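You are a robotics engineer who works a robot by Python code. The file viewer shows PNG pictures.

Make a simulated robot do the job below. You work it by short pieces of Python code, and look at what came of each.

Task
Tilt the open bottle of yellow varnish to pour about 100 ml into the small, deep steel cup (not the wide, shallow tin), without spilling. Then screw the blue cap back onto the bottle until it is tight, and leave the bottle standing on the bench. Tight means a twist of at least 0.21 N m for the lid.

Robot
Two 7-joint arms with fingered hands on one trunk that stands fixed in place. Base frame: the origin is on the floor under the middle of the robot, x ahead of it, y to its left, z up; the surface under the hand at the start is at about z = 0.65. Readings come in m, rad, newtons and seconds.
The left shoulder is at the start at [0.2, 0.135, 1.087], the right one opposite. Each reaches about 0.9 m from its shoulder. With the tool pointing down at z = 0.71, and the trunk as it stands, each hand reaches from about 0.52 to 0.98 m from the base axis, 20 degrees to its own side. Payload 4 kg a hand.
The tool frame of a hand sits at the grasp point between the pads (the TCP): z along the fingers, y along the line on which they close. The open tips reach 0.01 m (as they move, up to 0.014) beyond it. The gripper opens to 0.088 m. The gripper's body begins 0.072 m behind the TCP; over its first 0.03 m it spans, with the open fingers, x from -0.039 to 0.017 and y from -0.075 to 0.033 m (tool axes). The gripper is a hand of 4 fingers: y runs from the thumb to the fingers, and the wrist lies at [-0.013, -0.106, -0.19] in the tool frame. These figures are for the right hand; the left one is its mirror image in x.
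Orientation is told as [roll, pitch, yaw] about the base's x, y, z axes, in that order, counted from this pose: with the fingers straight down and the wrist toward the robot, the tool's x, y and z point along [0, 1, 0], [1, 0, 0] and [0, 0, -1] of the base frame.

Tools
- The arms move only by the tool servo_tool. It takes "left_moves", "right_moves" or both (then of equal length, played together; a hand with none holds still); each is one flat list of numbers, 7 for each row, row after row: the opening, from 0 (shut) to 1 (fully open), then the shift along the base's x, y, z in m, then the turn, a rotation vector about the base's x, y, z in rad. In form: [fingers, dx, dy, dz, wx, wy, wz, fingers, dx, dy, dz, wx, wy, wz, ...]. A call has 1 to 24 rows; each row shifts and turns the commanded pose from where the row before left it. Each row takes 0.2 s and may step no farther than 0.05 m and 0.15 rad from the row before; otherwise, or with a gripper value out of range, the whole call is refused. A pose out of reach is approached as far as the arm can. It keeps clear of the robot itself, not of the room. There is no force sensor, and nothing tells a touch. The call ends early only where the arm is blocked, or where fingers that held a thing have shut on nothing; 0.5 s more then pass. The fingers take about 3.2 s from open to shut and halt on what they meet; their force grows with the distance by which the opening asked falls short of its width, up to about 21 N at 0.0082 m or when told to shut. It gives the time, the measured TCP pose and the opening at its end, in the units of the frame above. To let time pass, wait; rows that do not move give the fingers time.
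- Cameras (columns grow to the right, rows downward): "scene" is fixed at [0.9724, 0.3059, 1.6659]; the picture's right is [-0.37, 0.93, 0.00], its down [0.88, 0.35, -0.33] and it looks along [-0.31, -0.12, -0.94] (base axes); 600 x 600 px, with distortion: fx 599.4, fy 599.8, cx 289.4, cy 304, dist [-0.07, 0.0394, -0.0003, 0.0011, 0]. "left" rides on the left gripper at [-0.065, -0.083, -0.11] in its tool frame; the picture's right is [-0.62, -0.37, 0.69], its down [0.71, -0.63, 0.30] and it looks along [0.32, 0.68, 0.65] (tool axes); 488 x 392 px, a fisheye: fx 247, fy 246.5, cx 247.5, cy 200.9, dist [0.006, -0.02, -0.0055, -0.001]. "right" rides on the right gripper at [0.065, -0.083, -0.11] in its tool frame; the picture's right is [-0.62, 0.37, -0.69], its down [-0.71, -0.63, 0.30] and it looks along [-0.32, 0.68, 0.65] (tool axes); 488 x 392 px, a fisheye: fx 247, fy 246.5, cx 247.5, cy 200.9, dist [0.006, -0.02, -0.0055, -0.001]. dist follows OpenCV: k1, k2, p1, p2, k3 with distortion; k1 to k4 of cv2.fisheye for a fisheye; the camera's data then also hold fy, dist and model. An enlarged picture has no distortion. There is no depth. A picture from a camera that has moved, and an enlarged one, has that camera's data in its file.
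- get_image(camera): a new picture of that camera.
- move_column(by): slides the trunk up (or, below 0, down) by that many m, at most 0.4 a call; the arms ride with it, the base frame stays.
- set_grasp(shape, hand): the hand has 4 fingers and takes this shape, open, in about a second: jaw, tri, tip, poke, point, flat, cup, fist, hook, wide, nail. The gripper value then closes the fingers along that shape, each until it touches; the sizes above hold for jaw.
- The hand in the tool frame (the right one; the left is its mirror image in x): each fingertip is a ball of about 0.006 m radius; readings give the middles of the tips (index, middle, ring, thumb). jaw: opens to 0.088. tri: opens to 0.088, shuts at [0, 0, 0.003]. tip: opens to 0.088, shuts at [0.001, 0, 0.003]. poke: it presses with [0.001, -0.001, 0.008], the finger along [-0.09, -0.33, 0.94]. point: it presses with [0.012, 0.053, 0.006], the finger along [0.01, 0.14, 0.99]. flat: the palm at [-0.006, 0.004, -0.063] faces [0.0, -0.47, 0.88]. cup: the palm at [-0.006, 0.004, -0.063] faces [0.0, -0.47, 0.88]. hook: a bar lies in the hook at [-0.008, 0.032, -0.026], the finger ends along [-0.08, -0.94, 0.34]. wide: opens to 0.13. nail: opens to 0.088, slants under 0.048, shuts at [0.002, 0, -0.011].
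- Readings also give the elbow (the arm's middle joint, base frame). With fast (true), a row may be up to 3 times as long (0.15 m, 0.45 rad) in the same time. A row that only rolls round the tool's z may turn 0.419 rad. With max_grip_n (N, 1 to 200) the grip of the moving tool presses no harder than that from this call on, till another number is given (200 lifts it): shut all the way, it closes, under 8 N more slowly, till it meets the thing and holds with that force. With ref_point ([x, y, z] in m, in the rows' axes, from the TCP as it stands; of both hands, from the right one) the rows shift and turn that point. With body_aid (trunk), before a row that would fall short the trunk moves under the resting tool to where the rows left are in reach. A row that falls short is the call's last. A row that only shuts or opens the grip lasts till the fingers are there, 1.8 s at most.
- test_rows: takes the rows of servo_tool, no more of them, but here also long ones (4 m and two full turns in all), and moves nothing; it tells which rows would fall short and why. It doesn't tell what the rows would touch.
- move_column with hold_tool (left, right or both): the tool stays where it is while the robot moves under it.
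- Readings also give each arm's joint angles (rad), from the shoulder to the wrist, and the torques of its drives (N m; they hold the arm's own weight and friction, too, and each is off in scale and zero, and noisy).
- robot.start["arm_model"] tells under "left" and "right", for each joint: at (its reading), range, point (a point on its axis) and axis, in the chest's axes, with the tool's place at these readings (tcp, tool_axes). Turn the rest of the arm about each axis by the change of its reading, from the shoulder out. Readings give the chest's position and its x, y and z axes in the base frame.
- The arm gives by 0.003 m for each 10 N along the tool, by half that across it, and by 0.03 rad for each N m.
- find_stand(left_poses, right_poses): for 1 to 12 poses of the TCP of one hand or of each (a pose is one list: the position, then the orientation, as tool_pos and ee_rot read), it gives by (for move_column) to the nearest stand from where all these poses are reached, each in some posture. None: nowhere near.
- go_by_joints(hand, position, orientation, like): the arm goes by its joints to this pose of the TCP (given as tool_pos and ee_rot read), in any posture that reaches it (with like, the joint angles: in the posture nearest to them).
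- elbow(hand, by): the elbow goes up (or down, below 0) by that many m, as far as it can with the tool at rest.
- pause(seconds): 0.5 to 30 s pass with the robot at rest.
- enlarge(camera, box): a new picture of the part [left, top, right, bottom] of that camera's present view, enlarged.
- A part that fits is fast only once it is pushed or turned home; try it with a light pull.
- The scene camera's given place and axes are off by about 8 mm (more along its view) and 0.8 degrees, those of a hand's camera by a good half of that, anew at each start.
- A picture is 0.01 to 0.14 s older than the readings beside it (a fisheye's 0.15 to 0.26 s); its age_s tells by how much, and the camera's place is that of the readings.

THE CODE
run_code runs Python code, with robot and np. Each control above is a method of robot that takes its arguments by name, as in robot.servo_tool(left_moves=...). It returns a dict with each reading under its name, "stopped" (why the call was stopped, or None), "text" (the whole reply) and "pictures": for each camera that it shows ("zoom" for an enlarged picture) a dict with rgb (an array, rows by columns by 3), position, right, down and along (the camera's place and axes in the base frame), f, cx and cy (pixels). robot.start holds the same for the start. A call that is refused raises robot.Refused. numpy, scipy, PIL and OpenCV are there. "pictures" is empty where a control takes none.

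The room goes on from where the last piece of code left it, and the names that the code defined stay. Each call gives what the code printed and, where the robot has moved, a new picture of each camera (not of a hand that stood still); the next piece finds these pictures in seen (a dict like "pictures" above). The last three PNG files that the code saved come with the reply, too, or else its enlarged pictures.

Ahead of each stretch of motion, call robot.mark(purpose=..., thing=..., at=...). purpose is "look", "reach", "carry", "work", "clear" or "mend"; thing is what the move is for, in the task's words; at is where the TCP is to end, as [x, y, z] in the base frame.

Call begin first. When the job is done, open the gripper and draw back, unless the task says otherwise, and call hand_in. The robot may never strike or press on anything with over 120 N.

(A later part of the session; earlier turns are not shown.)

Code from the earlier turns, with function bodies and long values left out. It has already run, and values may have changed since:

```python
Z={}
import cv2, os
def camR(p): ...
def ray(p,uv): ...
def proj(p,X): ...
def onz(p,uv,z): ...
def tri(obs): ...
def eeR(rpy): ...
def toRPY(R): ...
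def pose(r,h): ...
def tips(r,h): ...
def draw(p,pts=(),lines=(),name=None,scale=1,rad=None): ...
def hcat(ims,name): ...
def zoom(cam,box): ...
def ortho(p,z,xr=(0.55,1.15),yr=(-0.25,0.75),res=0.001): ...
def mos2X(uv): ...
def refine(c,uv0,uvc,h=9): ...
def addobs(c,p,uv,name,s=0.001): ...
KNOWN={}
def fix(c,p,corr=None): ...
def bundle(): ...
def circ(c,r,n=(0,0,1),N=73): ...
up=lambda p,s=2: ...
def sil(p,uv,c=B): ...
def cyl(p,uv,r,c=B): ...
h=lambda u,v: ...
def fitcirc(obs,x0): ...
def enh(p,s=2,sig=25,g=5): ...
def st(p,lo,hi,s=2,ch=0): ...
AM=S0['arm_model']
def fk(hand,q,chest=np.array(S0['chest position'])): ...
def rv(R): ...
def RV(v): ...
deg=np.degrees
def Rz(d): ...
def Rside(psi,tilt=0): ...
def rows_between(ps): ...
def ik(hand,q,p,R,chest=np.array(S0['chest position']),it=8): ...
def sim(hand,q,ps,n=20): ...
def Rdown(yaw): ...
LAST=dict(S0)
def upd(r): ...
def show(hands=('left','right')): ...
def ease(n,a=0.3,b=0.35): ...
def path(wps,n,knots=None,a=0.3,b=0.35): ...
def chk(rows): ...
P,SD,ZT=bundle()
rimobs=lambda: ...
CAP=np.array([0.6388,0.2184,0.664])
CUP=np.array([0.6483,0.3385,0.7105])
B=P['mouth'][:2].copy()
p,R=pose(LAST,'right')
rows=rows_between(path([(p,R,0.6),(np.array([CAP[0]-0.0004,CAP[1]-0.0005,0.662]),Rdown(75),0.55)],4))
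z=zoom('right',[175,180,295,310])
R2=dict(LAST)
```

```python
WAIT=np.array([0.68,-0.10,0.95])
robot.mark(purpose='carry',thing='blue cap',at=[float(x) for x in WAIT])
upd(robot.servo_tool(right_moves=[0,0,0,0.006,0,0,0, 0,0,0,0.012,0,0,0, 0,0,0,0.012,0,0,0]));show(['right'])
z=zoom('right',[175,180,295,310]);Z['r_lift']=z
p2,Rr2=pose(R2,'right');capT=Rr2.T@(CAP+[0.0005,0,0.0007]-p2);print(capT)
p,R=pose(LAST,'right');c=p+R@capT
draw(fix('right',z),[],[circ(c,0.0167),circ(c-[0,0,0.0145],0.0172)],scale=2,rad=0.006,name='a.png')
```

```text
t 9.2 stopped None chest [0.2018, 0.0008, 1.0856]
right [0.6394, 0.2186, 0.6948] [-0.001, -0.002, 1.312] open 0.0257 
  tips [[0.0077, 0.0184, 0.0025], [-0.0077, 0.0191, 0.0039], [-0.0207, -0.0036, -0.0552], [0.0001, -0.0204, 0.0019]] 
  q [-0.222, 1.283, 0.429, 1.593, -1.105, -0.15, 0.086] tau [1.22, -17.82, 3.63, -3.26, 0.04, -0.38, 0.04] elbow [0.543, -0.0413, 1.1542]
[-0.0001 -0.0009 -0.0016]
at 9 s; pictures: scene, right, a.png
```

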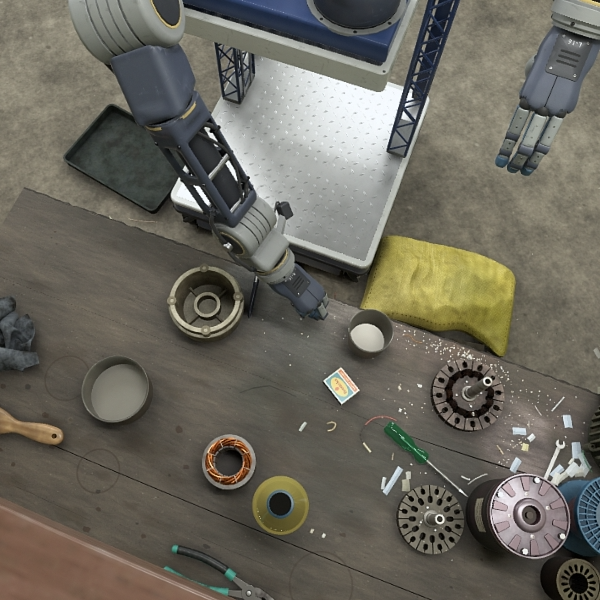

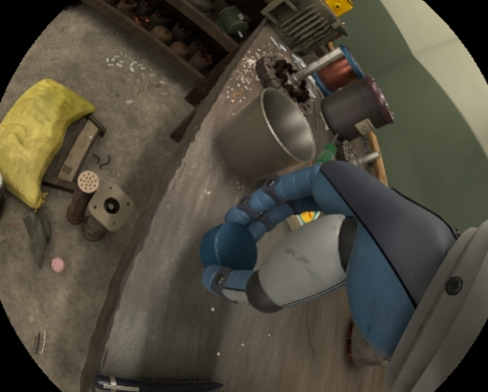

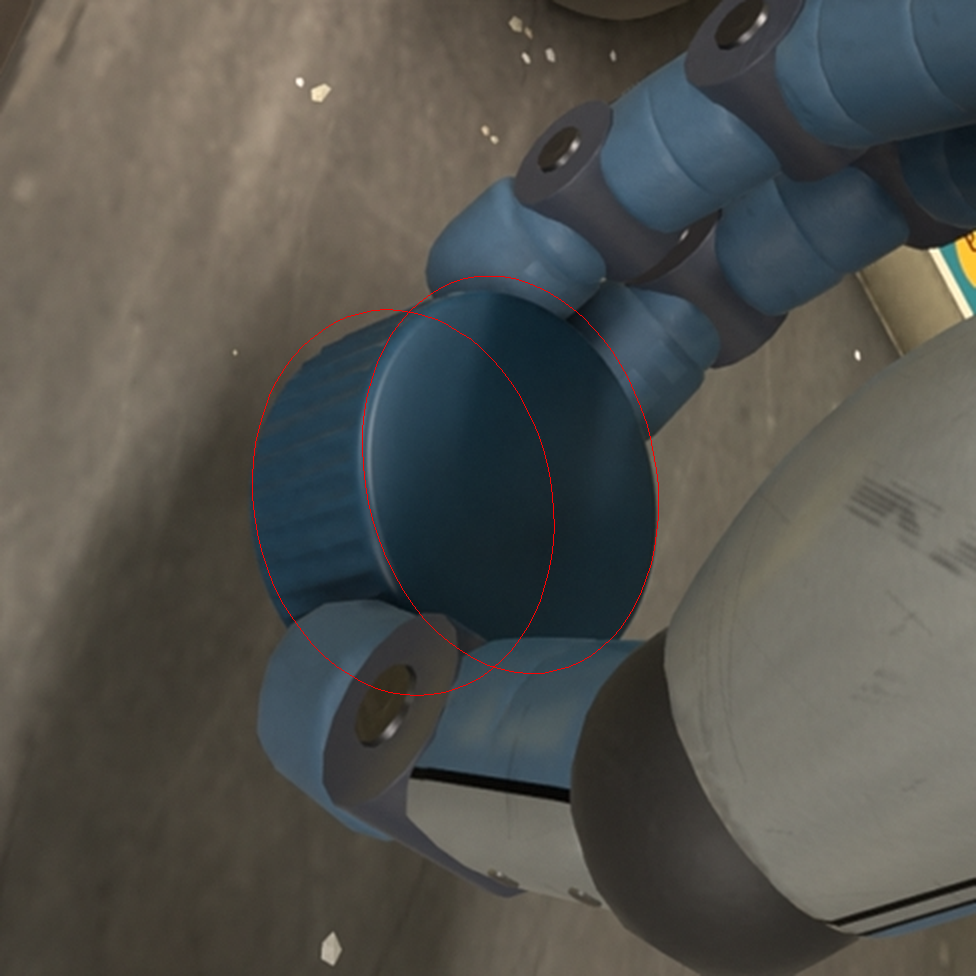

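```python
def manifold(hand,p,R,chest=np.array([0.2012,0,1.0868]),N=150,seed=0):
    rng=np.random.default_rng(seed);rg=np.array(AM[hand]['range']);out=[]
    for _ in range(N):
        q=rng.uniform(rg[:,0],rg[:,1]);q[:4]=np.array([0.6 if hand=='left' else -0.3,1.2,0,1.7])+rng.normal(0,0.6,4);q=np.clip(q,rg[:,0],rg[:,1])
        q,e,pts=ik(hand,q,p,R,chest,it=14)
        if e<1e-4:
            S,E,W=pts[1],pts[3],pts[5];u=(W-S)/np.linalg.norm(W-S);upv=np.array([0,0,1.])-u*u[2];upv/=np.linalg.norm(upv);lf=np.cross(upv,u)
            out.append((deg(np.arctan2((E-S)@lf,(E-S)@upv)),q,E))
    out.sort(key=lambda t:t[0]);return out
def pr(out):
    seen_=set()
    for s,q,E in out:
        k=(round(s/25),q[5]>0,q[4]>0)
        if k in seen_ or abs(s)>115: continue
        seen_.add(k);print('  sw %4.0f'%s,q.round(2),E.round(2))
print('grasp -20');pr(manifold('left',np.r_[B,0.775],Rside(-20),N=80))
for psi in(-25,0):
    m=-Rside(psi,90)[:,0]; tp=CUP-0.14*m+[0,0,0.045]
    print('pour',psi);pr(manifold('left',tp,Rside(psi,93),N=80))
print('set');pr(manifold('left',np.array([0.73,0.19,0.775]),Rside(-30),N=80))
```

```text
grasp -20
  sw  -91 [-0.22  2.06 -1.37  0.85  1.01 -0.63  2.29] [0.52 0.1  0.91]
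  sw  -80 [-0.2   1.99 -1.2   0.85  0.9  -0.7   2.22] [0.52 0.1  0.93]
  sw  -78 [-0.19  1.97 -1.17  0.85 -2.26  0.71 -0.94] [0.53 0.11 0.93]
  sw  -53 [-0.09  1.83 -0.8   0.85 -2.52  0.84 -1.14] [0.54 0.13 0.97]
  sw  -37 [-0.01  1.76 -0.56  0.85  0.46 -0.9   1.87] [0.55 0.15 0.99]
  sw   -2 [ 0.23  1.69 -0.02  0.85  0.09 -0.98  1.54] [0.54 0.21 1.01]
  sw   12 [ 0.32  1.7   0.19  0.85 -0.06 -0.98  1.42] [0.54 0.24 1.  ]
  sw   17 [ 0.35  1.71  0.26  0.85 -0.11 -0.98  1.37] [0.53 0.25 1.  ]
  sw   38 [ 0.48  1.77  0.57  0.85  2.81  0.94 -1.96] [0.52 0.28 0.99]
  sw   46 [ 0.53  1.8   0.69  0.86 -0.41 -0.92  1.11] [0.51 0.29 0.98]
  sw   83 [ 0.68  2.    1.24  0.86 -0.78 -0.76  0.81] [0.47 0.31 0.93]
  sw   88 [ 0.69  2.04  1.31  0.86 -0.83 -0.73  0.77] [0.47 0.31 0.92]
pour -25
  sw  -68 [-0.32  1.65 -0.78  2.31 -0.52 -1.92 -2.63] [0.55 0.05 1.03]
  sw  -61 [-0.24  1.58 -0.72  2.31  2.55  1.86  0.41] [0.56 0.07 1.06]
  sw  -56 [-0.19  1.54 -0.68  2.31 -0.63 -1.82 -2.8 ] [0.56 0.09 1.07]
  sw  -32 [ 0.12  1.34 -0.42  2.31  2.35  1.55  0.04] [0.55 0.19 1.14]
  sw   -8 [ 0.49  1.24 -0.11  2.31  2.26  1.25 -0.23] [0.51 0.3  1.17]
  sw   -7 [ 0.51  1.24 -0.09  2.31 -0.88 -1.24  2.89] [0.51 0.31 1.17]
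  sw   13 [ 0.82  1.26  0.18  2.31 -0.88 -0.98  2.66] [0.45 0.39 1.16]
  sw   23 [ 0.97  1.29  0.31  2.31  2.29  0.86 -0.61] [0.41 0.42 1.15]
  sw   39 [ 1.2   1.39  0.5   2.31 -0.74 -0.66  2.26] [0.35 0.46 1.12]
  sw   65 [ 1.52  1.63  0.76  2.31 -0.24 -0.44  1.51] [0.24 0.49 1.04]
  sw   80 [ 1.67  1.79  0.87  2.31  0.21 -0.44  0.93] [0.19 0.48 0.99]
  sw   85 [ 1.72  1.85  0.9   2.31 -2.79  0.46 -2.39] [0.18 0.48 0.97]
  sw   92 [ 1.79  1.93  0.94  2.31  0.51 -0.51  0.53] [0.16 0.46 0.94]
pour 0
  sw  -98 [-1.01  2.01 -0.98  2.3   0.07 -1.45 -1.54] [ 0.39 -0.12  0.92]
  sw  -63 [-0.67  1.6  -0.75  2.3  -0.05 -1.46 -2.12] [ 0.5  -0.07  1.05]
  sw  -51 [-0.53  1.49 -0.64  2.3  -0.09 -1.44 -2.32] [ 0.52 -0.03  1.09]
  sw  -31 [-0.26  1.33 -0.42  2.3  -0.15 -1.4  -2.66] [0.55 0.06 1.14]
  sw  -10 [ 0.05  1.25 -0.15  2.3  -0.2  -1.34 -3.  ] [0.55 0.16 1.17]
  sw   21 [ 0.54  1.28  0.28  2.3  -0.22 -1.23  2.76] [0.51 0.31 1.16]
  sw   67 [ 1.14  1.65  0.78  2.3  -0.13 -1.09  1.92] [0.37 0.45 1.03]
  sw  102 [ 1.48  2.05  1.    2.3  -0.   -1.05  1.27] [0.26 0.44 0.9 ]
set
  sw  -91 [-0.87  2.05 -0.91  1.91 -2.29  1.25 -0.39] [ 0.42 -0.08  0.9 ]
  sw  -81 [-0.78  1.95 -0.84  1.91  0.79 -1.35  2.65] [ 0.45 -0.07  0.93]
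  sw  -63 [-0.59  1.78 -0.69  1.91 -2.49  1.54 -0.7 ] [ 0.5  -0.04  0.98]
  sw  -62 [-0.58  1.77 -0.68  1.91 -2.5   1.55 -0.71] [ 0.5  -0.04  0.99]
  sw  -14 [-0.    1.5  -0.17  1.91  0.11 -1.82  1.77] [0.56 0.14 1.08]
  sw  -12 [ 0.02  1.5  -0.15  1.91  0.1  -1.82  1.75] [0.56 0.15 1.08]
  sw   -2 [ 0.16  1.49 -0.02  1.91 -0.04 -1.82  1.58] [0.56 0.19 1.08]
  sw   17 [ 0.42  1.51  0.21  1.91  2.86  1.78 -1.85] [0.53 0.27 1.07]
  sw   18 [ 0.42  1.51  0.22  1.91 -0.29 -1.78  1.29] [0.53 0.28 1.07]
  sw   42 [ 0.73  1.63  0.49  1.91  2.59  1.63 -2.19] [0.48 0.36 1.03]
  sw   46 [ 0.77  1.65  0.53  1.91 -0.59 -1.6   0.9 ] [0.47 0.37 1.03]
  sw   69 [ 1.03  1.84  0.75  1.91 -0.78 -1.37  0.63] [0.4  0.41 0.97]
at 9 s; pictures: none, as the robot has not moved
```

```python
PSI=-30
pR,RR_=pose(LAST,'right');pL,RL=pose(LAST,'left')
zg=Rside(PSI)[:,2]
pre=np.r_[B,0.80]-0.075*zg
PL=path([(pL,RL,1),(pre-0.10*zg+[-0.02,0,0.075],RV(0.85*rv(Rside(PSI)@RL.T))@RL,1),(pre,Rside(PSI),1)],20)
PR=path([(pR,RR_,0),(np.array([0.645,0.17,0.80]),Rdown(82),0),(WAIT,Rdown(105),0)],13);PR+= [PR[-1]]*7
lr,rr=rows_between(PL),rows_between(PR);print(chk(lr),chk(rr))
t=robot.test_rows(left_moves=lr,right_moves=rr)['text'];print(t)
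def segd(A,Bb):
    f=lambda Q:np.vstack([np.linspace(Q[i],Q[i+1],12) for i in range(len(Q)-1)])
    return np.linalg.norm(f(A)[:,None]-f(Bb)[None],axis=2).min()
ql,qr=LAST['left_joint angles'],LAST['right_joint angles'];dm=9
for a,b in zip(PL,PR):
    ql,e1,A=ik('left',ql,a[0],a[1]);qr,e2,Bb=ik('right',qr,b[0],b[1]);d=segd([A[3],A[5],a[0]],[Bb[3],Bb[5],b[0]]);dm=min(dm,d)
    print(ql.round(2),a[0].round(3),A[5].round(3),'%.3f'%d)
if t.startswith('every row') and dm>0.18 and chk(lr)[2]<0.15 and chk(lr)[1]<0.05 and chk(rr)[1]<0.05:
    robot.mark(purpose='reach',thing='open bottle of yellow varnish',at=[float(B[0]+0.012*zg[0]),float(B[1]+0.012*zg[1]),0.775])
    upd(robot.servo_tool(left_moves=lr,right_moves=rr));show()
```

```text
(20, np.float64(0.0357), np.float64(0.1403)) (20, np.float64(0.0451), np.float64(0.0579))
every row is in reach
left fingertips at the last pose, as now bent (base frame): [[0.923, 0.381, 0.805], [0.924, 0.381, 0.791], [0.921, 0.383, 0.777], [0.873, 0.295, 0.8]]
right fingertips at the last pose, as now bent (base frame): [[0.668, -0.084, 0.945], [0.683, -0.079, 0.945], [0.701, -0.098, 1.003], [0.685, -0.119, 0.946]]
[ 0.89  0.06 -0.11  2.13  0.84  0.76 -1.57] [0.491 0.406 1.099] [0.385 0.419 1.289] 0.381
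[ 0.89  0.07 -0.11  2.13  0.85  0.76 -1.57] [0.493 0.406 1.097] [0.386 0.42  1.286] 0.380
[ 0.9   0.1  -0.11  2.13  0.91  0.76 -1.59] [0.5   0.406 1.091] [0.389 0.425 1.277] 0.373
[ 0.9   0.14 -0.1   2.13  1.    0.77 -1.61] [0.512 0.406 1.082] [0.394 0.432 1.262] 0.363
[ 0.92  0.2  -0.09  2.13  1.13  0.78 -1.64] [0.529 0.406 1.069] [0.4   0.441 1.241] 0.355
[ 0.93  0.28 -0.06  2.12  1.27  0.8  -1.68] [0.549 0.405 1.053] [0.408 0.449 1.213] 0.351
[ 0.95  0.36 -0.03  2.12  1.42  0.83 -1.72] [0.571 0.404 1.036] [0.418 0.456 1.182] 0.348
[ 0.96  0.46  0.    2.1   1.58  0.86 -1.76] [0.595 0.403 1.018] [0.43  0.46  1.148] 0.352
[ 0.96  0.55  0.04  2.08  1.72  0.89 -1.79] [0.62  0.402 1.   ] [0.443 0.461 1.113] 0.368
[ 0.96  0.66  0.08  2.06  1.86  0.93 -1.82] [0.645 0.401 0.98 ] [0.459 0.459 1.076] 0.396
[ 0.95  0.76  0.12  2.02  1.99  0.98 -1.84] [0.672 0.399 0.961] [0.477 0.455 1.04 ] 0.431
[ 0.94  0.87  0.16  1.96  2.1   1.02 -1.84] [0.699 0.397 0.941] [0.497 0.449 1.003] 0.464
[ 0.92  0.97  0.2   1.89  2.19  1.05 -1.84] [0.727 0.395 0.921] [0.519 0.44  0.967] 0.489
[ 0.9   1.08  0.24  1.81  2.28  1.07 -1.83] [0.755 0.392 0.9  ] [0.543 0.431 0.933] 0.500
[ 0.87  1.19  0.28  1.71  2.34  1.09 -1.81] [0.784 0.389 0.88 ] [0.569 0.42  0.9  ] 0.503
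[ 0.84  1.29  0.32  1.6   2.4   1.09 -1.79] [0.812 0.383 0.859] [0.596 0.407 0.869] 0.502
[ 0.79  1.38  0.36  1.49  2.46  1.09 -1.78] [0.839 0.371 0.84 ] [0.622 0.388 0.842] 0.494
[ 0.75  1.46  0.39  1.39  2.5   1.08 -1.78] [0.863 0.357 0.823] [0.646 0.369 0.819] 0.479
[ 0.71  1.53  0.41  1.29  2.53  1.06 -1.77] [0.881 0.347 0.811] [0.664 0.354 0.802] 0.465
[ 0.68  1.57  0.43  1.23  2.55  1.05 -1.76] [0.893 0.341 0.803] [0.675 0.345 0.791] 0.457
[ 0.67  1.59  0.44  1.21  2.56  1.05 -1.75] [0.897 0.338 0.8  ] [0.679 0.342 0.787] 0.454
t 14.3 stopped None chest [0.202, 0.0009, 1.0876]
left [0.8976, 0.3422, 0.8018] [-1.573, 0.001, 1.05] open 0.0878 
  tips [[-0.0045, 0.049, 0.0021], [0.0089, 0.0503, 0.0036], [0.0233, 0.0493, -0.0003], [0.0, -0.0501, 0.0011]] 
  q [0.667, 1.578, 0.424, 1.213, 2.567, 1.059, -1.745] tau [0.37, -21.36, 2.8, -3.16, -0.23, 0.9, -0.05] elbow [0.4932, 0.3441, 1.0505]
right [0.6812, -0.0974, 0.9459] [0.001, 0.003, 1.825] open 0.0244 
  tips [[0.0075, 0.0181, 0.0038], [-0.0077, 0.0191, 0.0039], [-0.0207, -0.0036, -0.0552], [0.0006, -0.0198, 0.0035]] 
  q [0.874, 1.372, 1.499, 1.621, -0.773, 1.223, -1.225] tau [0.87, -15.97, 6.84, -1.63, 0.52, -0.14, 0.0] elbow [0.4543, -0.3795, 1.1572]
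at 14 s; pictures: scene, right, left
```

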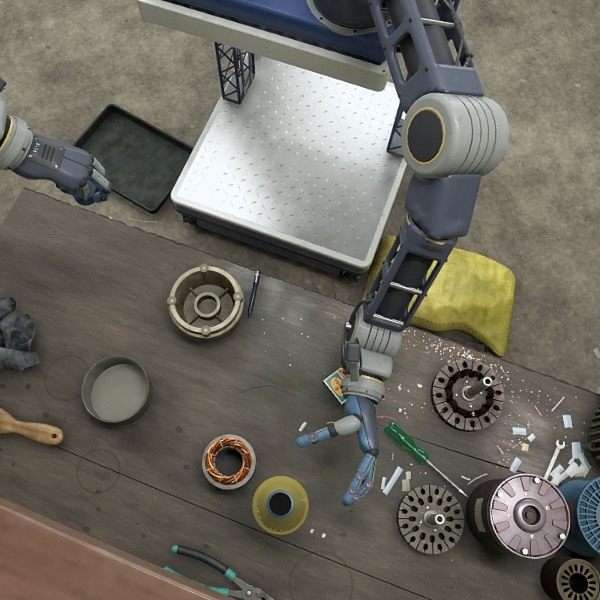

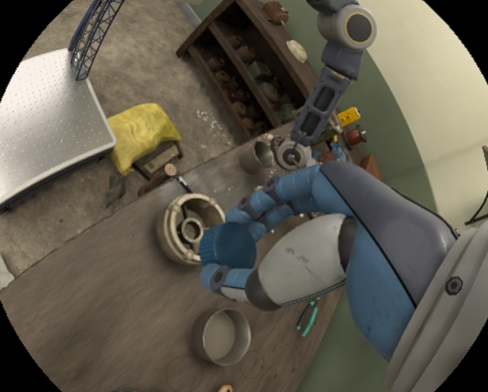

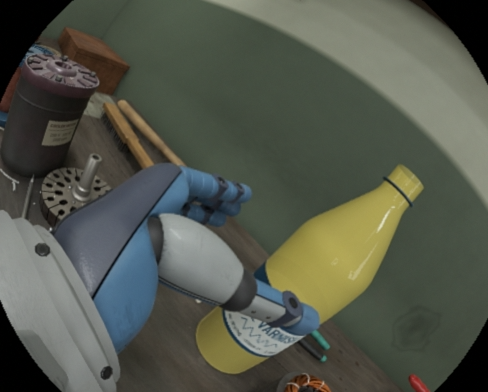

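```python
L1=dict(LAST)
Z['s2']=zoom('scene',[240,390,390,540]);Z['l2']=zoom('left',[270,140,450,320]);Z['l2n']=zoom('left',[365,150,440,225]);Z['l2b']=zoom('left',[185,240,335,390])
p,R=pose(LAST,'left')
cc=p+R@[0,0,-0.012]
a=draw(fix('scene',Z['s2']),tips(LAST,'left'),[circ(np.r_[B,0.815],0.0383),circ(cc,0.0385)],scale=1.6,rad=0.006,name='a.png')
prof=[(0.0,0.035),(0.005,0.0378),(0.05,0.0378),(0.121,0.0378),(0.165,0.0378),(0.2035,0.024),(0.229,0.014),(0.2515,0.014)]
b=draw(fix('left',Z['l2']),[],[circ(np.r_[B,0.65+z],r) for z,r in prof],scale=2)
c=draw(fix('left',Z['l2n']),[],[circ(np.r_[B,0.65+z],r) for z,r in prof],scale=2)
hcat([b,c],'b.png');draw(fix('left',Z['l2b']),scale=2,name='c.png')
```

```text
at 14 s; pictures: a.png, b.png, c.png
```

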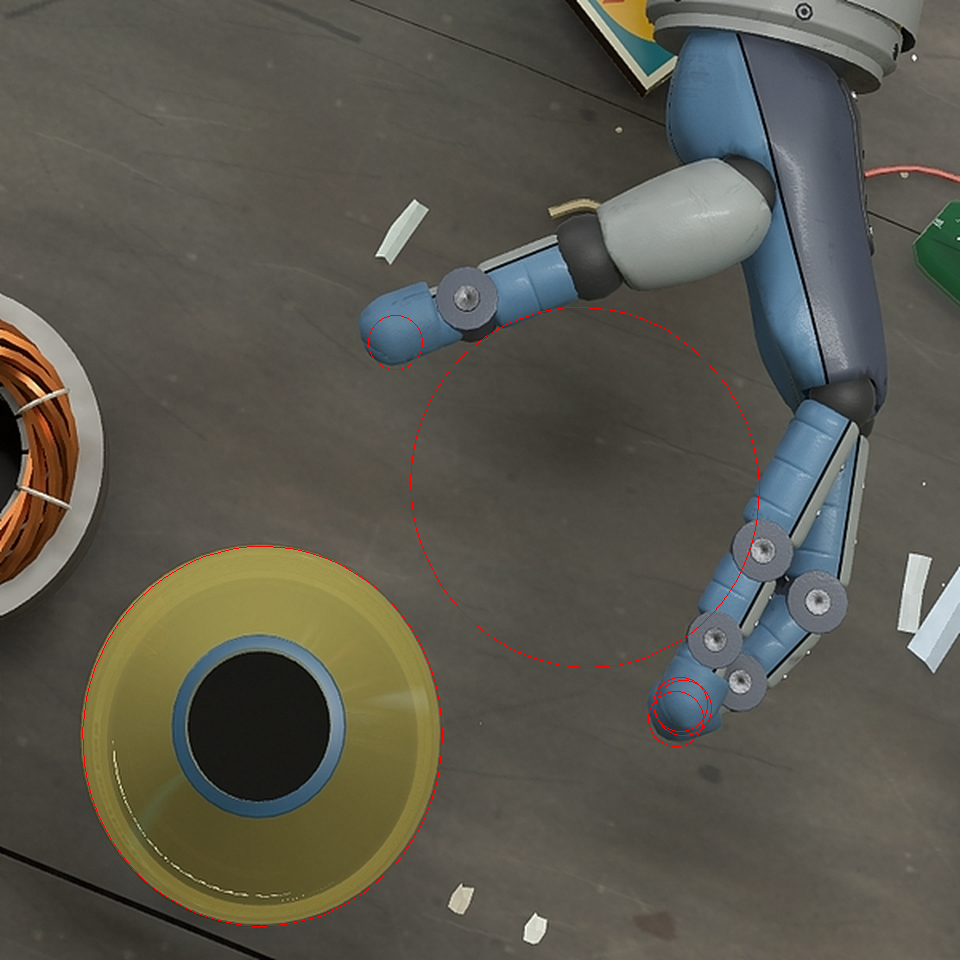

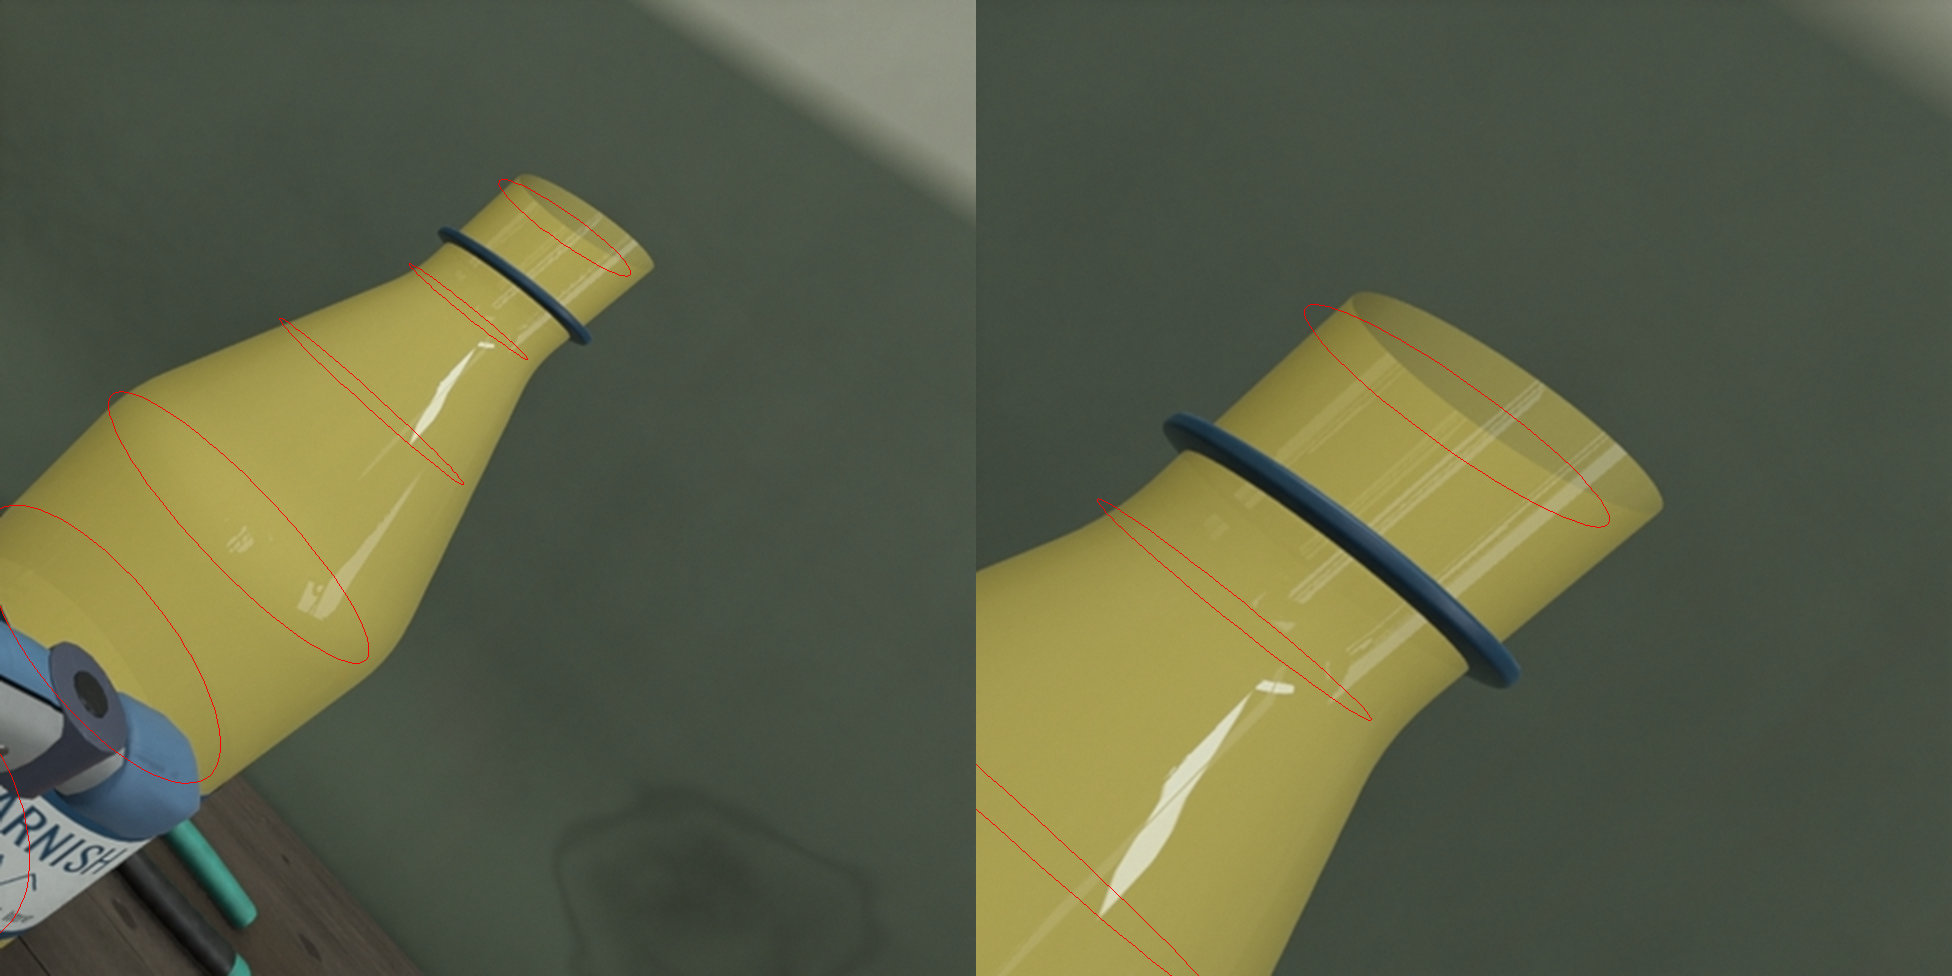

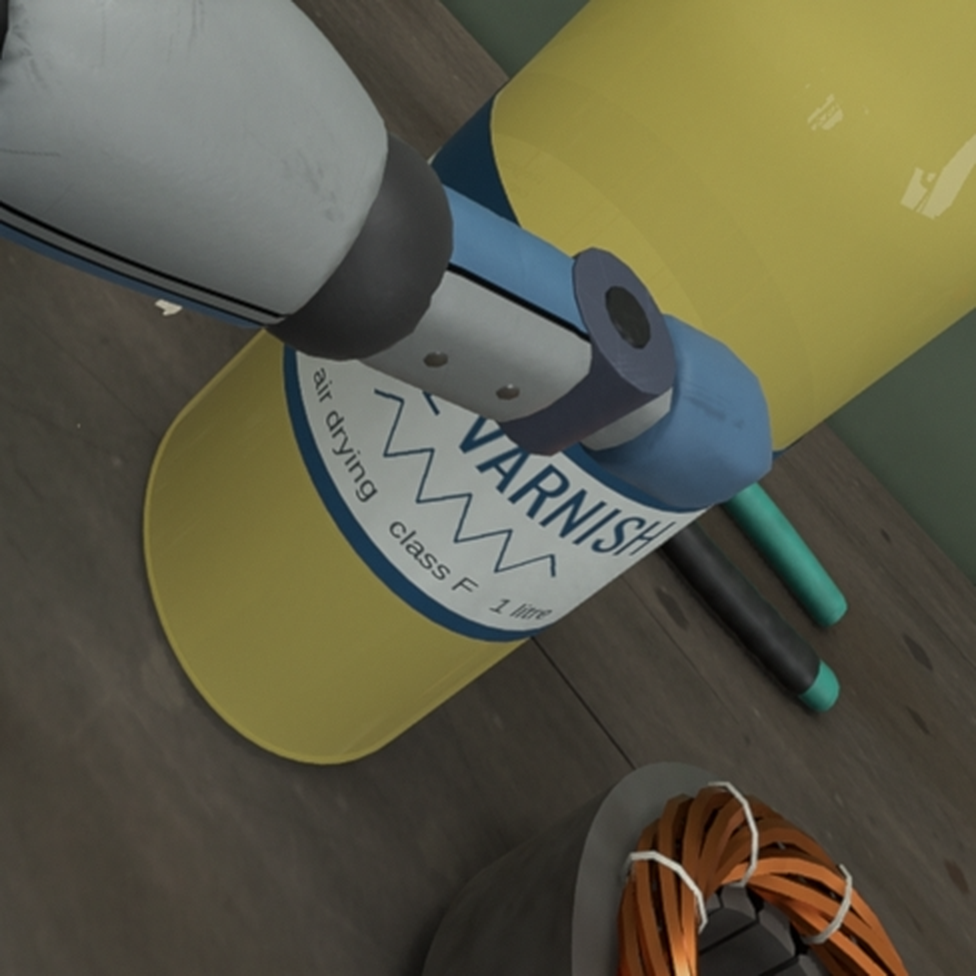

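```python
ps=fix('scene',Z['s2']);want=onz(ps,(551/1.6,502/1.6),0.805);sh=np.r_[B-want[:2],-0.027]
p,R=pose(LAST,'left');print(sh,R.T@(want-p),R.T@sh)
CAMOFF={'left':np.array([-0.065,-0.083,-0.11]),'right':np.array([0.065,-0.083,-0.11])}
print('tcp from cam',seen['left']['position']-R@CAMOFF['left'],p)
CMD={'left':[pre.copy(),Rside(PSI)],'right':[np.array([0.6821,-0.0986,0.9472]),Rdown(105)]}
OFFS={'left':[np.zeros(3),p-pre],'right':[np.array([-0.0016,-0.0009,0.0003])]*6}
ROFF={'left':[np.zeros(3),rv(R@Rside(PSI).T)],'right':[rv(pose(LAST,'right')[1]@Rdown(105).T)]}
def go(left=None,right=None,**kw):
    a={}
    if left is not None:a['left_moves']=[float(x) for x in left]
    if right is not None:a['right_moves']=[float(x) for x in right]
    r=upd(robot.servo_tool(**a,**kw))
    for hh,rows in (('left',left),('right',right)):
        if rows is None: continue
        for row in np.array(rows).reshape(-1,7):
            CMD[hh][0]=CMD[hh][0]+row[1:4];CMD[hh][1]=RV(row[4:])@CMD[hh][1]
        p,R=pose(r,hh);OFFS[hh].append(p-CMD[hh][0]);ROFF[hh].append(rv(R@CMD[hh][1].T));print(hh,'reading - command',OFFS[hh][-1],ROFF[hh][-1])
    if r['stopped']:print('STOPPED',r['text'])
    return r
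lat=(sh@R[:,1])*R[:,1]
rows=rows_between(path([(p,R,1),(p+lat+0.5*(sh-lat)+[0,0,-0.008],R,1),(p+sh,R,1)],8,b=0.55));print(chk(rows))
go(left=rows);show(['left'])
Z['s3']=zoom('scene',[225,435,345,555]);draw(fix('scene',Z['s3']),tips(LAST,'left'),[circ(np.r_[B,0.815],0.0383)],scale=1.6,rad=0.006,name='a.png')
```

```text
[ 0.0678 -0.0414 -0.027 ] [-0.0032 -0.0018 -0.0034] [ 0.0272 -0.0022  0.0793]
tcp from cam [0.8978 0.3415 0.8013] [0.8976 0.3422 0.8018]
(8, np.float64(0.0154), np.float64(0.0))
left reading - command [-0.0007  0.0008  0.0011] [-0.0002 -0.0024  0.0028]
t 16.3 stopped None chest [0.202, 0.0009, 1.0876]
left [0.9636, 0.2978, 0.7741] [-1.573, -0.001, 1.05] open 0.0878 
  tips [[-0.0045, 0.049, 0.0021], [0.0089, 0.0503, 0.0036], [0.0233, 0.0493, -0.0003], [0.0, -0.0501, 0.0011]] 
  q [0.482, 1.761, 0.463, 0.792, 2.604, 0.876, -1.7] tau [-0.4, -21.6, 2.58, -4.01, -0.08, 0.8, -0.06] elbow [0.5179, 0.2835, 0.9854]
at 16 s; pictures: scene, left, a.png
```

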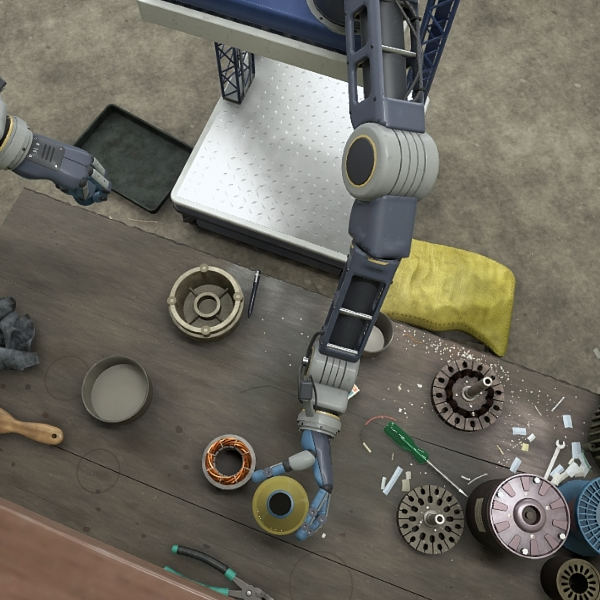

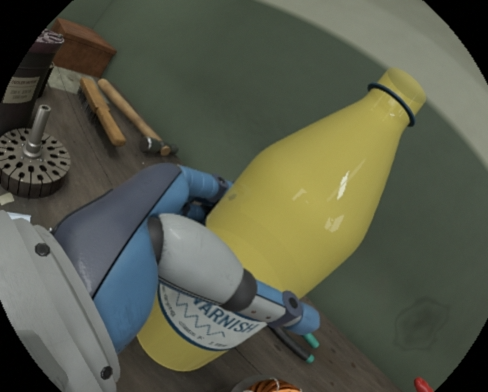

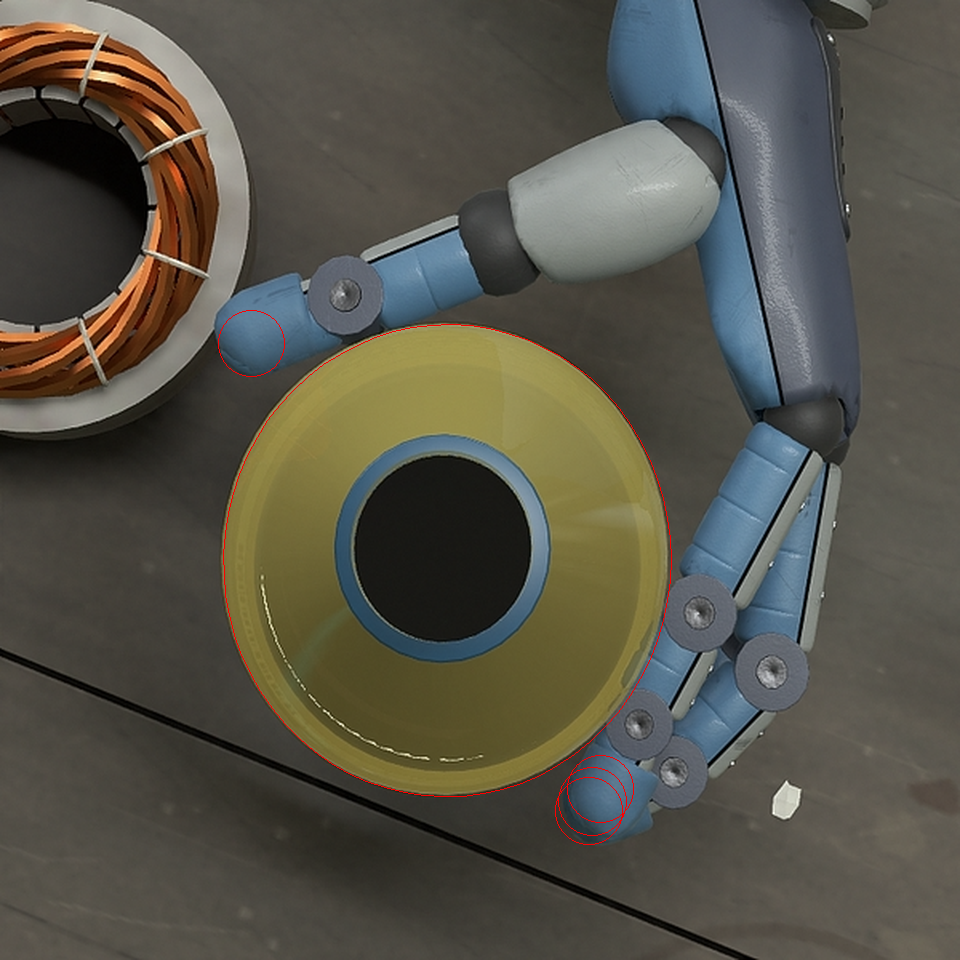

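```python
Z['l3n']=zoom('left',[355,55,440,140]);Z['l3b']=zoom('left',[125,245,275,392]);L3=dict(LAST)
go(left=[0.97,*(0.002*zg),0,0,0, 0,0,0,0,0,0,0],max_grip_n=200);show(['left'])
Z['l4n']=zoom('left',[355,55,440,140]);Z['l4b']=zoom('left',[125,245,275,392]);L4=dict(LAST)
Z['s4']=zoom('scene',[225,435,345,555]);draw(fix('scene',Z['s4']),tips(LAST,'left'),[circ(np.r_[B,0.815],0.0383)],scale=1.6,rad=0.006,name='a.png')
hcat([up(Z['l3n']),up(Z['l4n'])],'b.png');hcat([up(Z['l3b']),up(Z['l4b'])],'c.png')
```

```text
left reading - command [-0.001   0.0021  0.0009] [ 0.0003 -0.0015  0.0068]
t 17.4 stopped None chest [0.202, 0.0009, 1.0876]
left [0.965, 0.2981, 0.7739] [-1.572, -0.001, 1.054] open 0.0774 
  tips [[-0.0051, 0.0442, 0.0039], [0.0093, 0.0421, 0.004], [0.0236, 0.0435, 0.0015], [0.0001, -0.0396, 0.0041]] 
  q [0.478, 1.763, 0.464, 0.787, 2.606, 0.873, -1.7] tau [-0.56, -21.5, 2.28, -4.51, -0.25, 0.91, 0.0] elbow [0.5172, 0.2808, 0.9865]
at 17 s; pictures: scene, left, a.png, b.png, c.png
```

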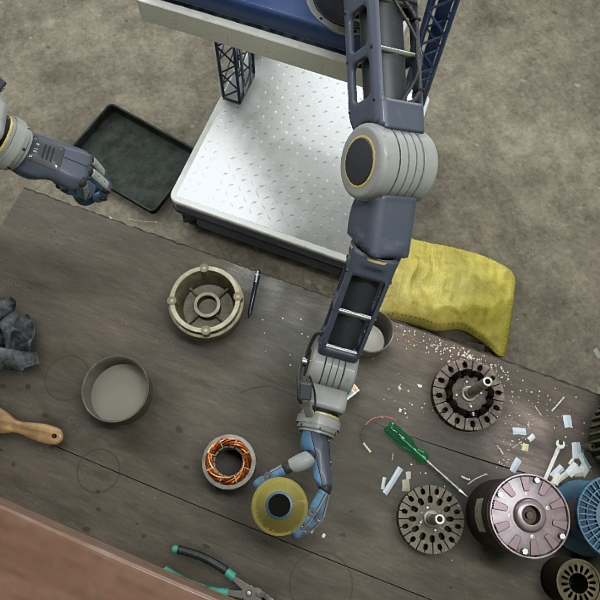

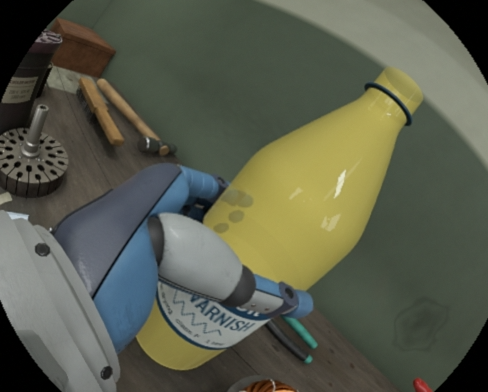

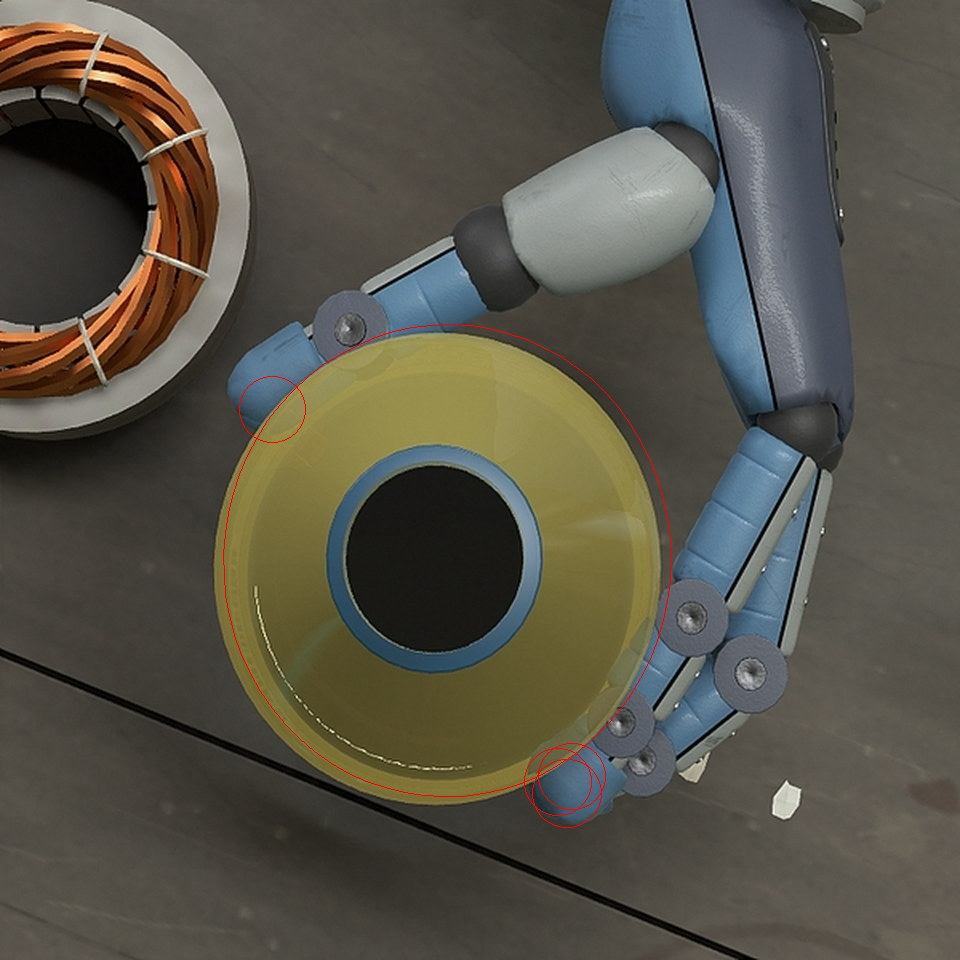

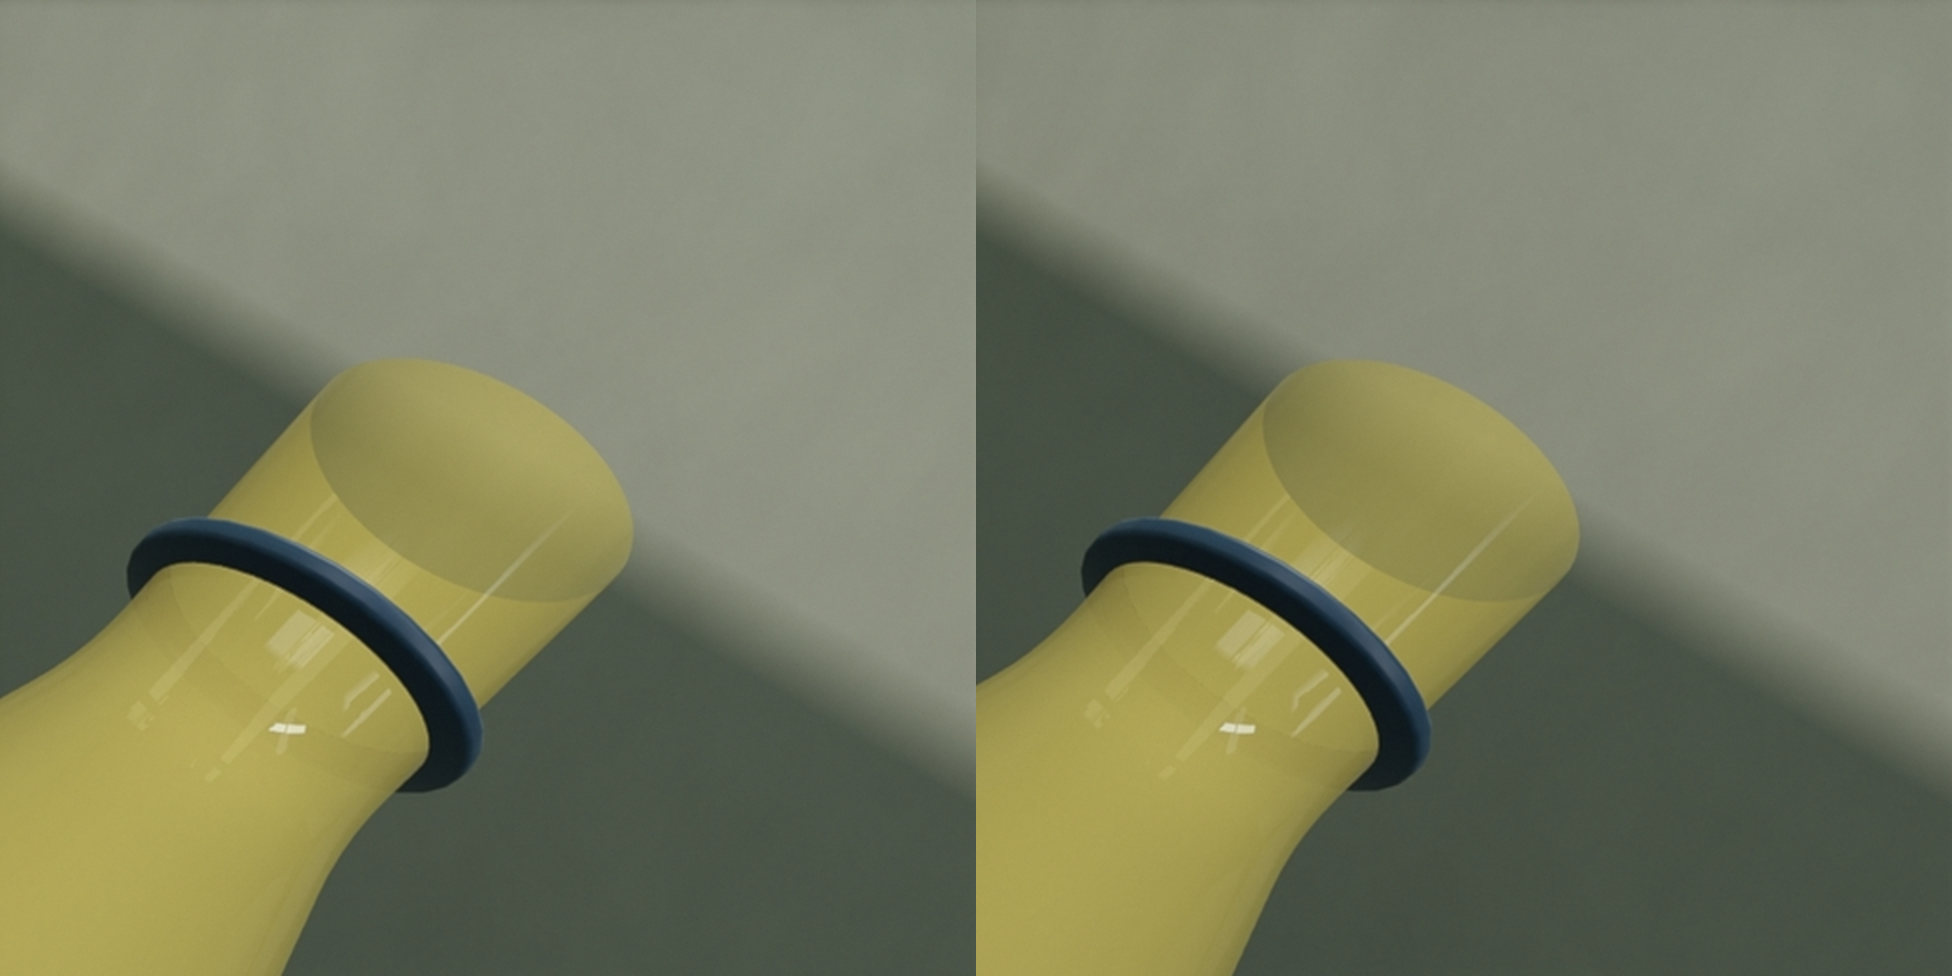

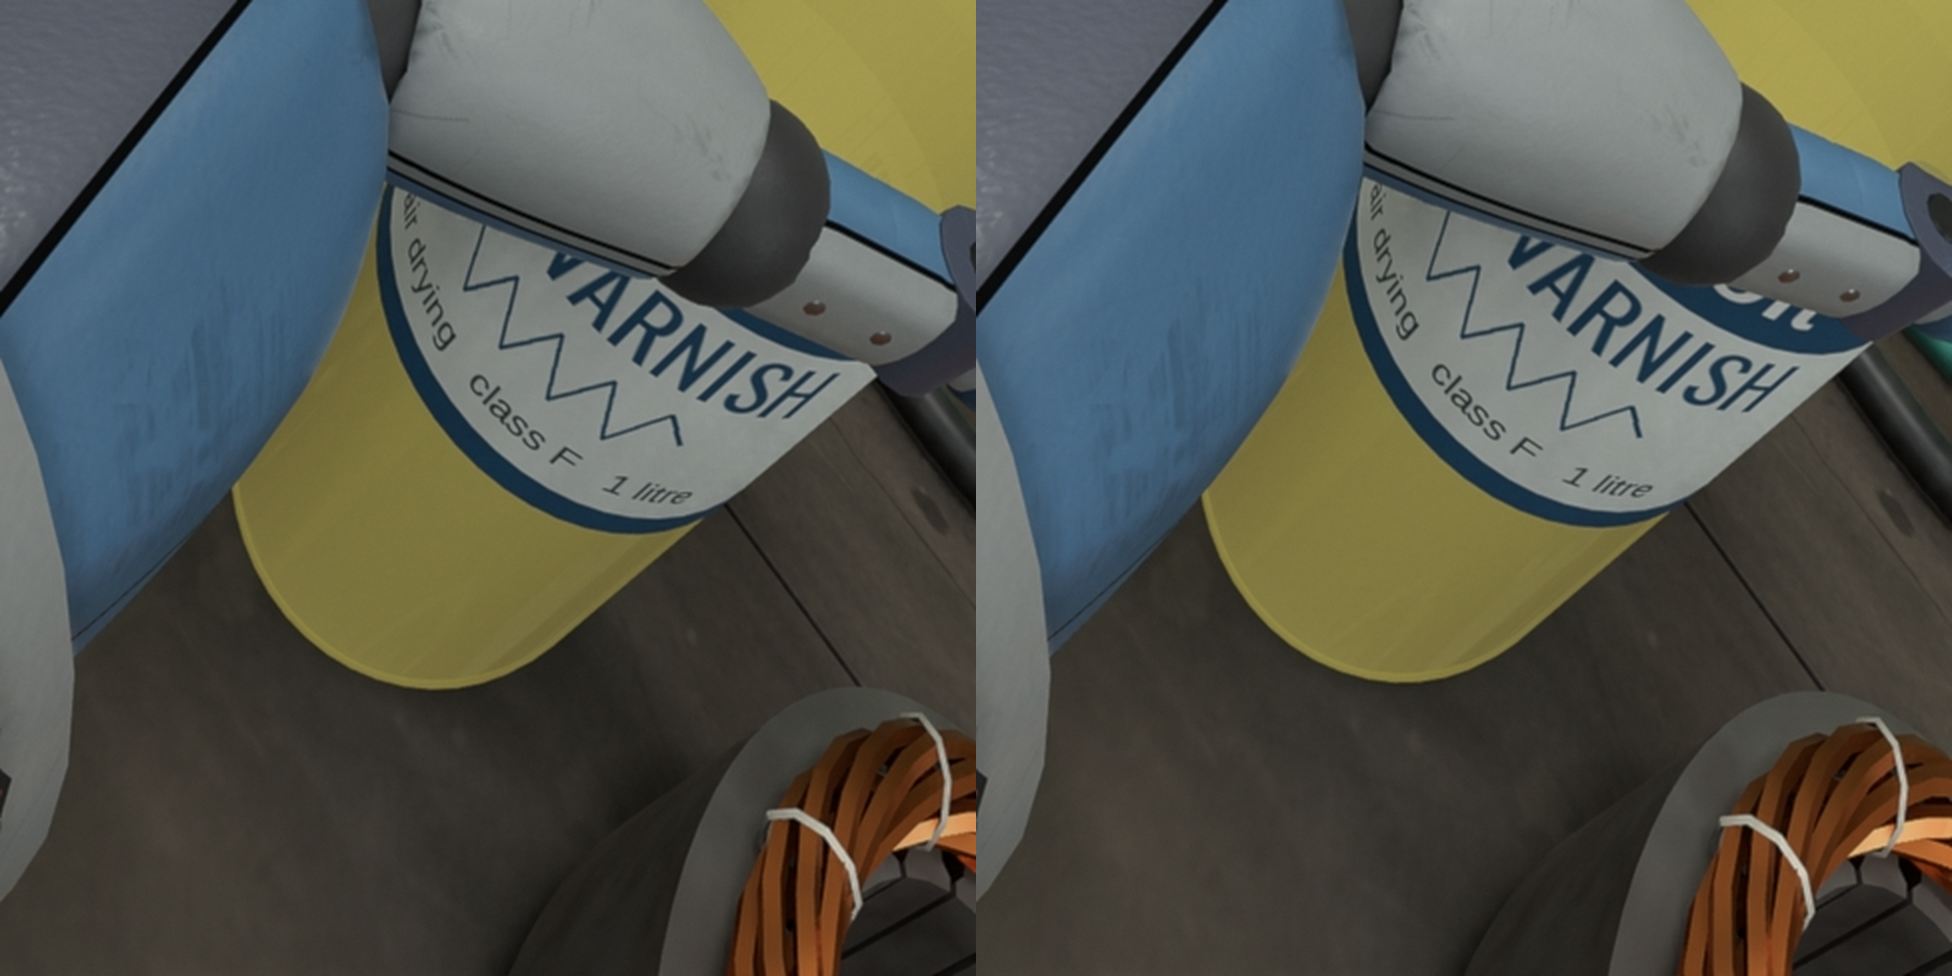

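```python
addobs('left',Z['l2n'],h(531,402),'mouth',0.006);addobs('left',Z['l3n'],h(472,480),'mouth',0.007)
for nm,X,p,uv in [('li2',tips(L1,'left')[0],Z['s2'],(684/1.6,702/1.6)),('li3',tips(L3,'left')[0],Z['s3'],(601/1.6,790/1.6))]:
    KNOWN[nm]=X;addobs('scene',p,uv,nm,0.0025)
P,SD,ZT=bundle();print(P['mouth'],SD['mouth'],P['cap'])
print('cup',fitcirc(rimobs(),[0.645,0.34,0.71,0.038]),fitcirc(rimobs()[:3],[0.645,0.34,0.71,0.038]))
B=P['mouth'][:2].copy()
# profile from silhouette in the side view
p=fix('left',Z['l2']);a=np.asarray(p['rgb']).astype(float);mask=cv2.GaussianBlur(a[...,0]-a[...,2],(0,0),0.7)
d=B-p['position'][:2];D=np.linalg.norm(d);d/=D;n=np.array([-d[1],d[0]])
from scipy.ndimage import map_coordinates
for z in np.arange(0.13,0.255,0.005):
    e=[]
    for sg in(1,-1):
        rr=np.arange(0.05,0.005,-0.0001);xy=B+sg*np.outer(rr*np.sqrt(1-(rr/D)**2),n)-np.outer(rr*rr/D,d)
        uv=proj(p,np.c_[xy,np.full(len(rr),ZT+z)]);v=map_coordinates(mask,[uv[:,1],uv[:,0]],order=1);e.append(rr[np.argmax(v>42)])
    print('%.3f %.4f %.4f  %.4f'%(z,e[0],e[1],np.mean(e)))
```

```text
cost 18.57118399090173 226 {'scene': array([0.0037, 0.0001, 0.001 , 0.003 , 0.0095, 0.0043]), 'left': array([-0.0048, -0.0012, -0.0006,  0.0037, -0.007 ,  0.005 ]), 'right': array([ 0.0037, -0.0007,  0.0039, -0.0027, -0.0036, -0.0031])} table 0.651002375990793 0.0017436361117082746
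[0.9622 0.3001 0.9038] [0.0012 0.0009 0.0014] [0.6395 0.2184 0.6654]
cup (array([0.6493, 0.3383, 0.7135, 0.0378]), np.float64(0.0016320172965550647)) (array([0.6496, 0.3386, 0.7116, 0.0376]), np.float64(0.0005305452291096899))
0.130 0.0392 0.0377  0.0384
0.135 0.0392 0.0376  0.0384
0.140 0.0392 0.0376  0.0384
0.145 0.0392 0.0376  0.0384
0.150 0.0392 0.0376  0.0384
0.155 0.0392 0.0376  0.0384
0.160 0.0392 0.0376  0.0384
0.165 0.0388 0.0371  0.0379
0.170 0.0377 0.0360  0.0368
0.175 0.0360 0.0343  0.0351
0.180 0.0340 0.0322  0.0331
0.185 0.0319 0.0302  0.0310
0.190 0.0299 0.0281  0.0290
0.195 0.0278 0.0260  0.0269
0.200 0.0258 0.0240  0.0249
0.205 0.0238 0.0219  0.0228
0.210 0.0217 0.0199  0.0208
0.215 0.0197 0.0179  0.0188
0.220 0.0177 0.0158  0.0167
0.225 0.0158 0.0139  0.0148
0.230 0.0150 0.0130  0.0140
0.235 0.0144 0.0125  0.0134
0.240 0.0149 0.0129  0.0139
0.245 0.0149 0.0129  0.0139
0.250 0.0149 0.0129  0.0139
at 17 s; pictures: none, as the robot has not moved
```

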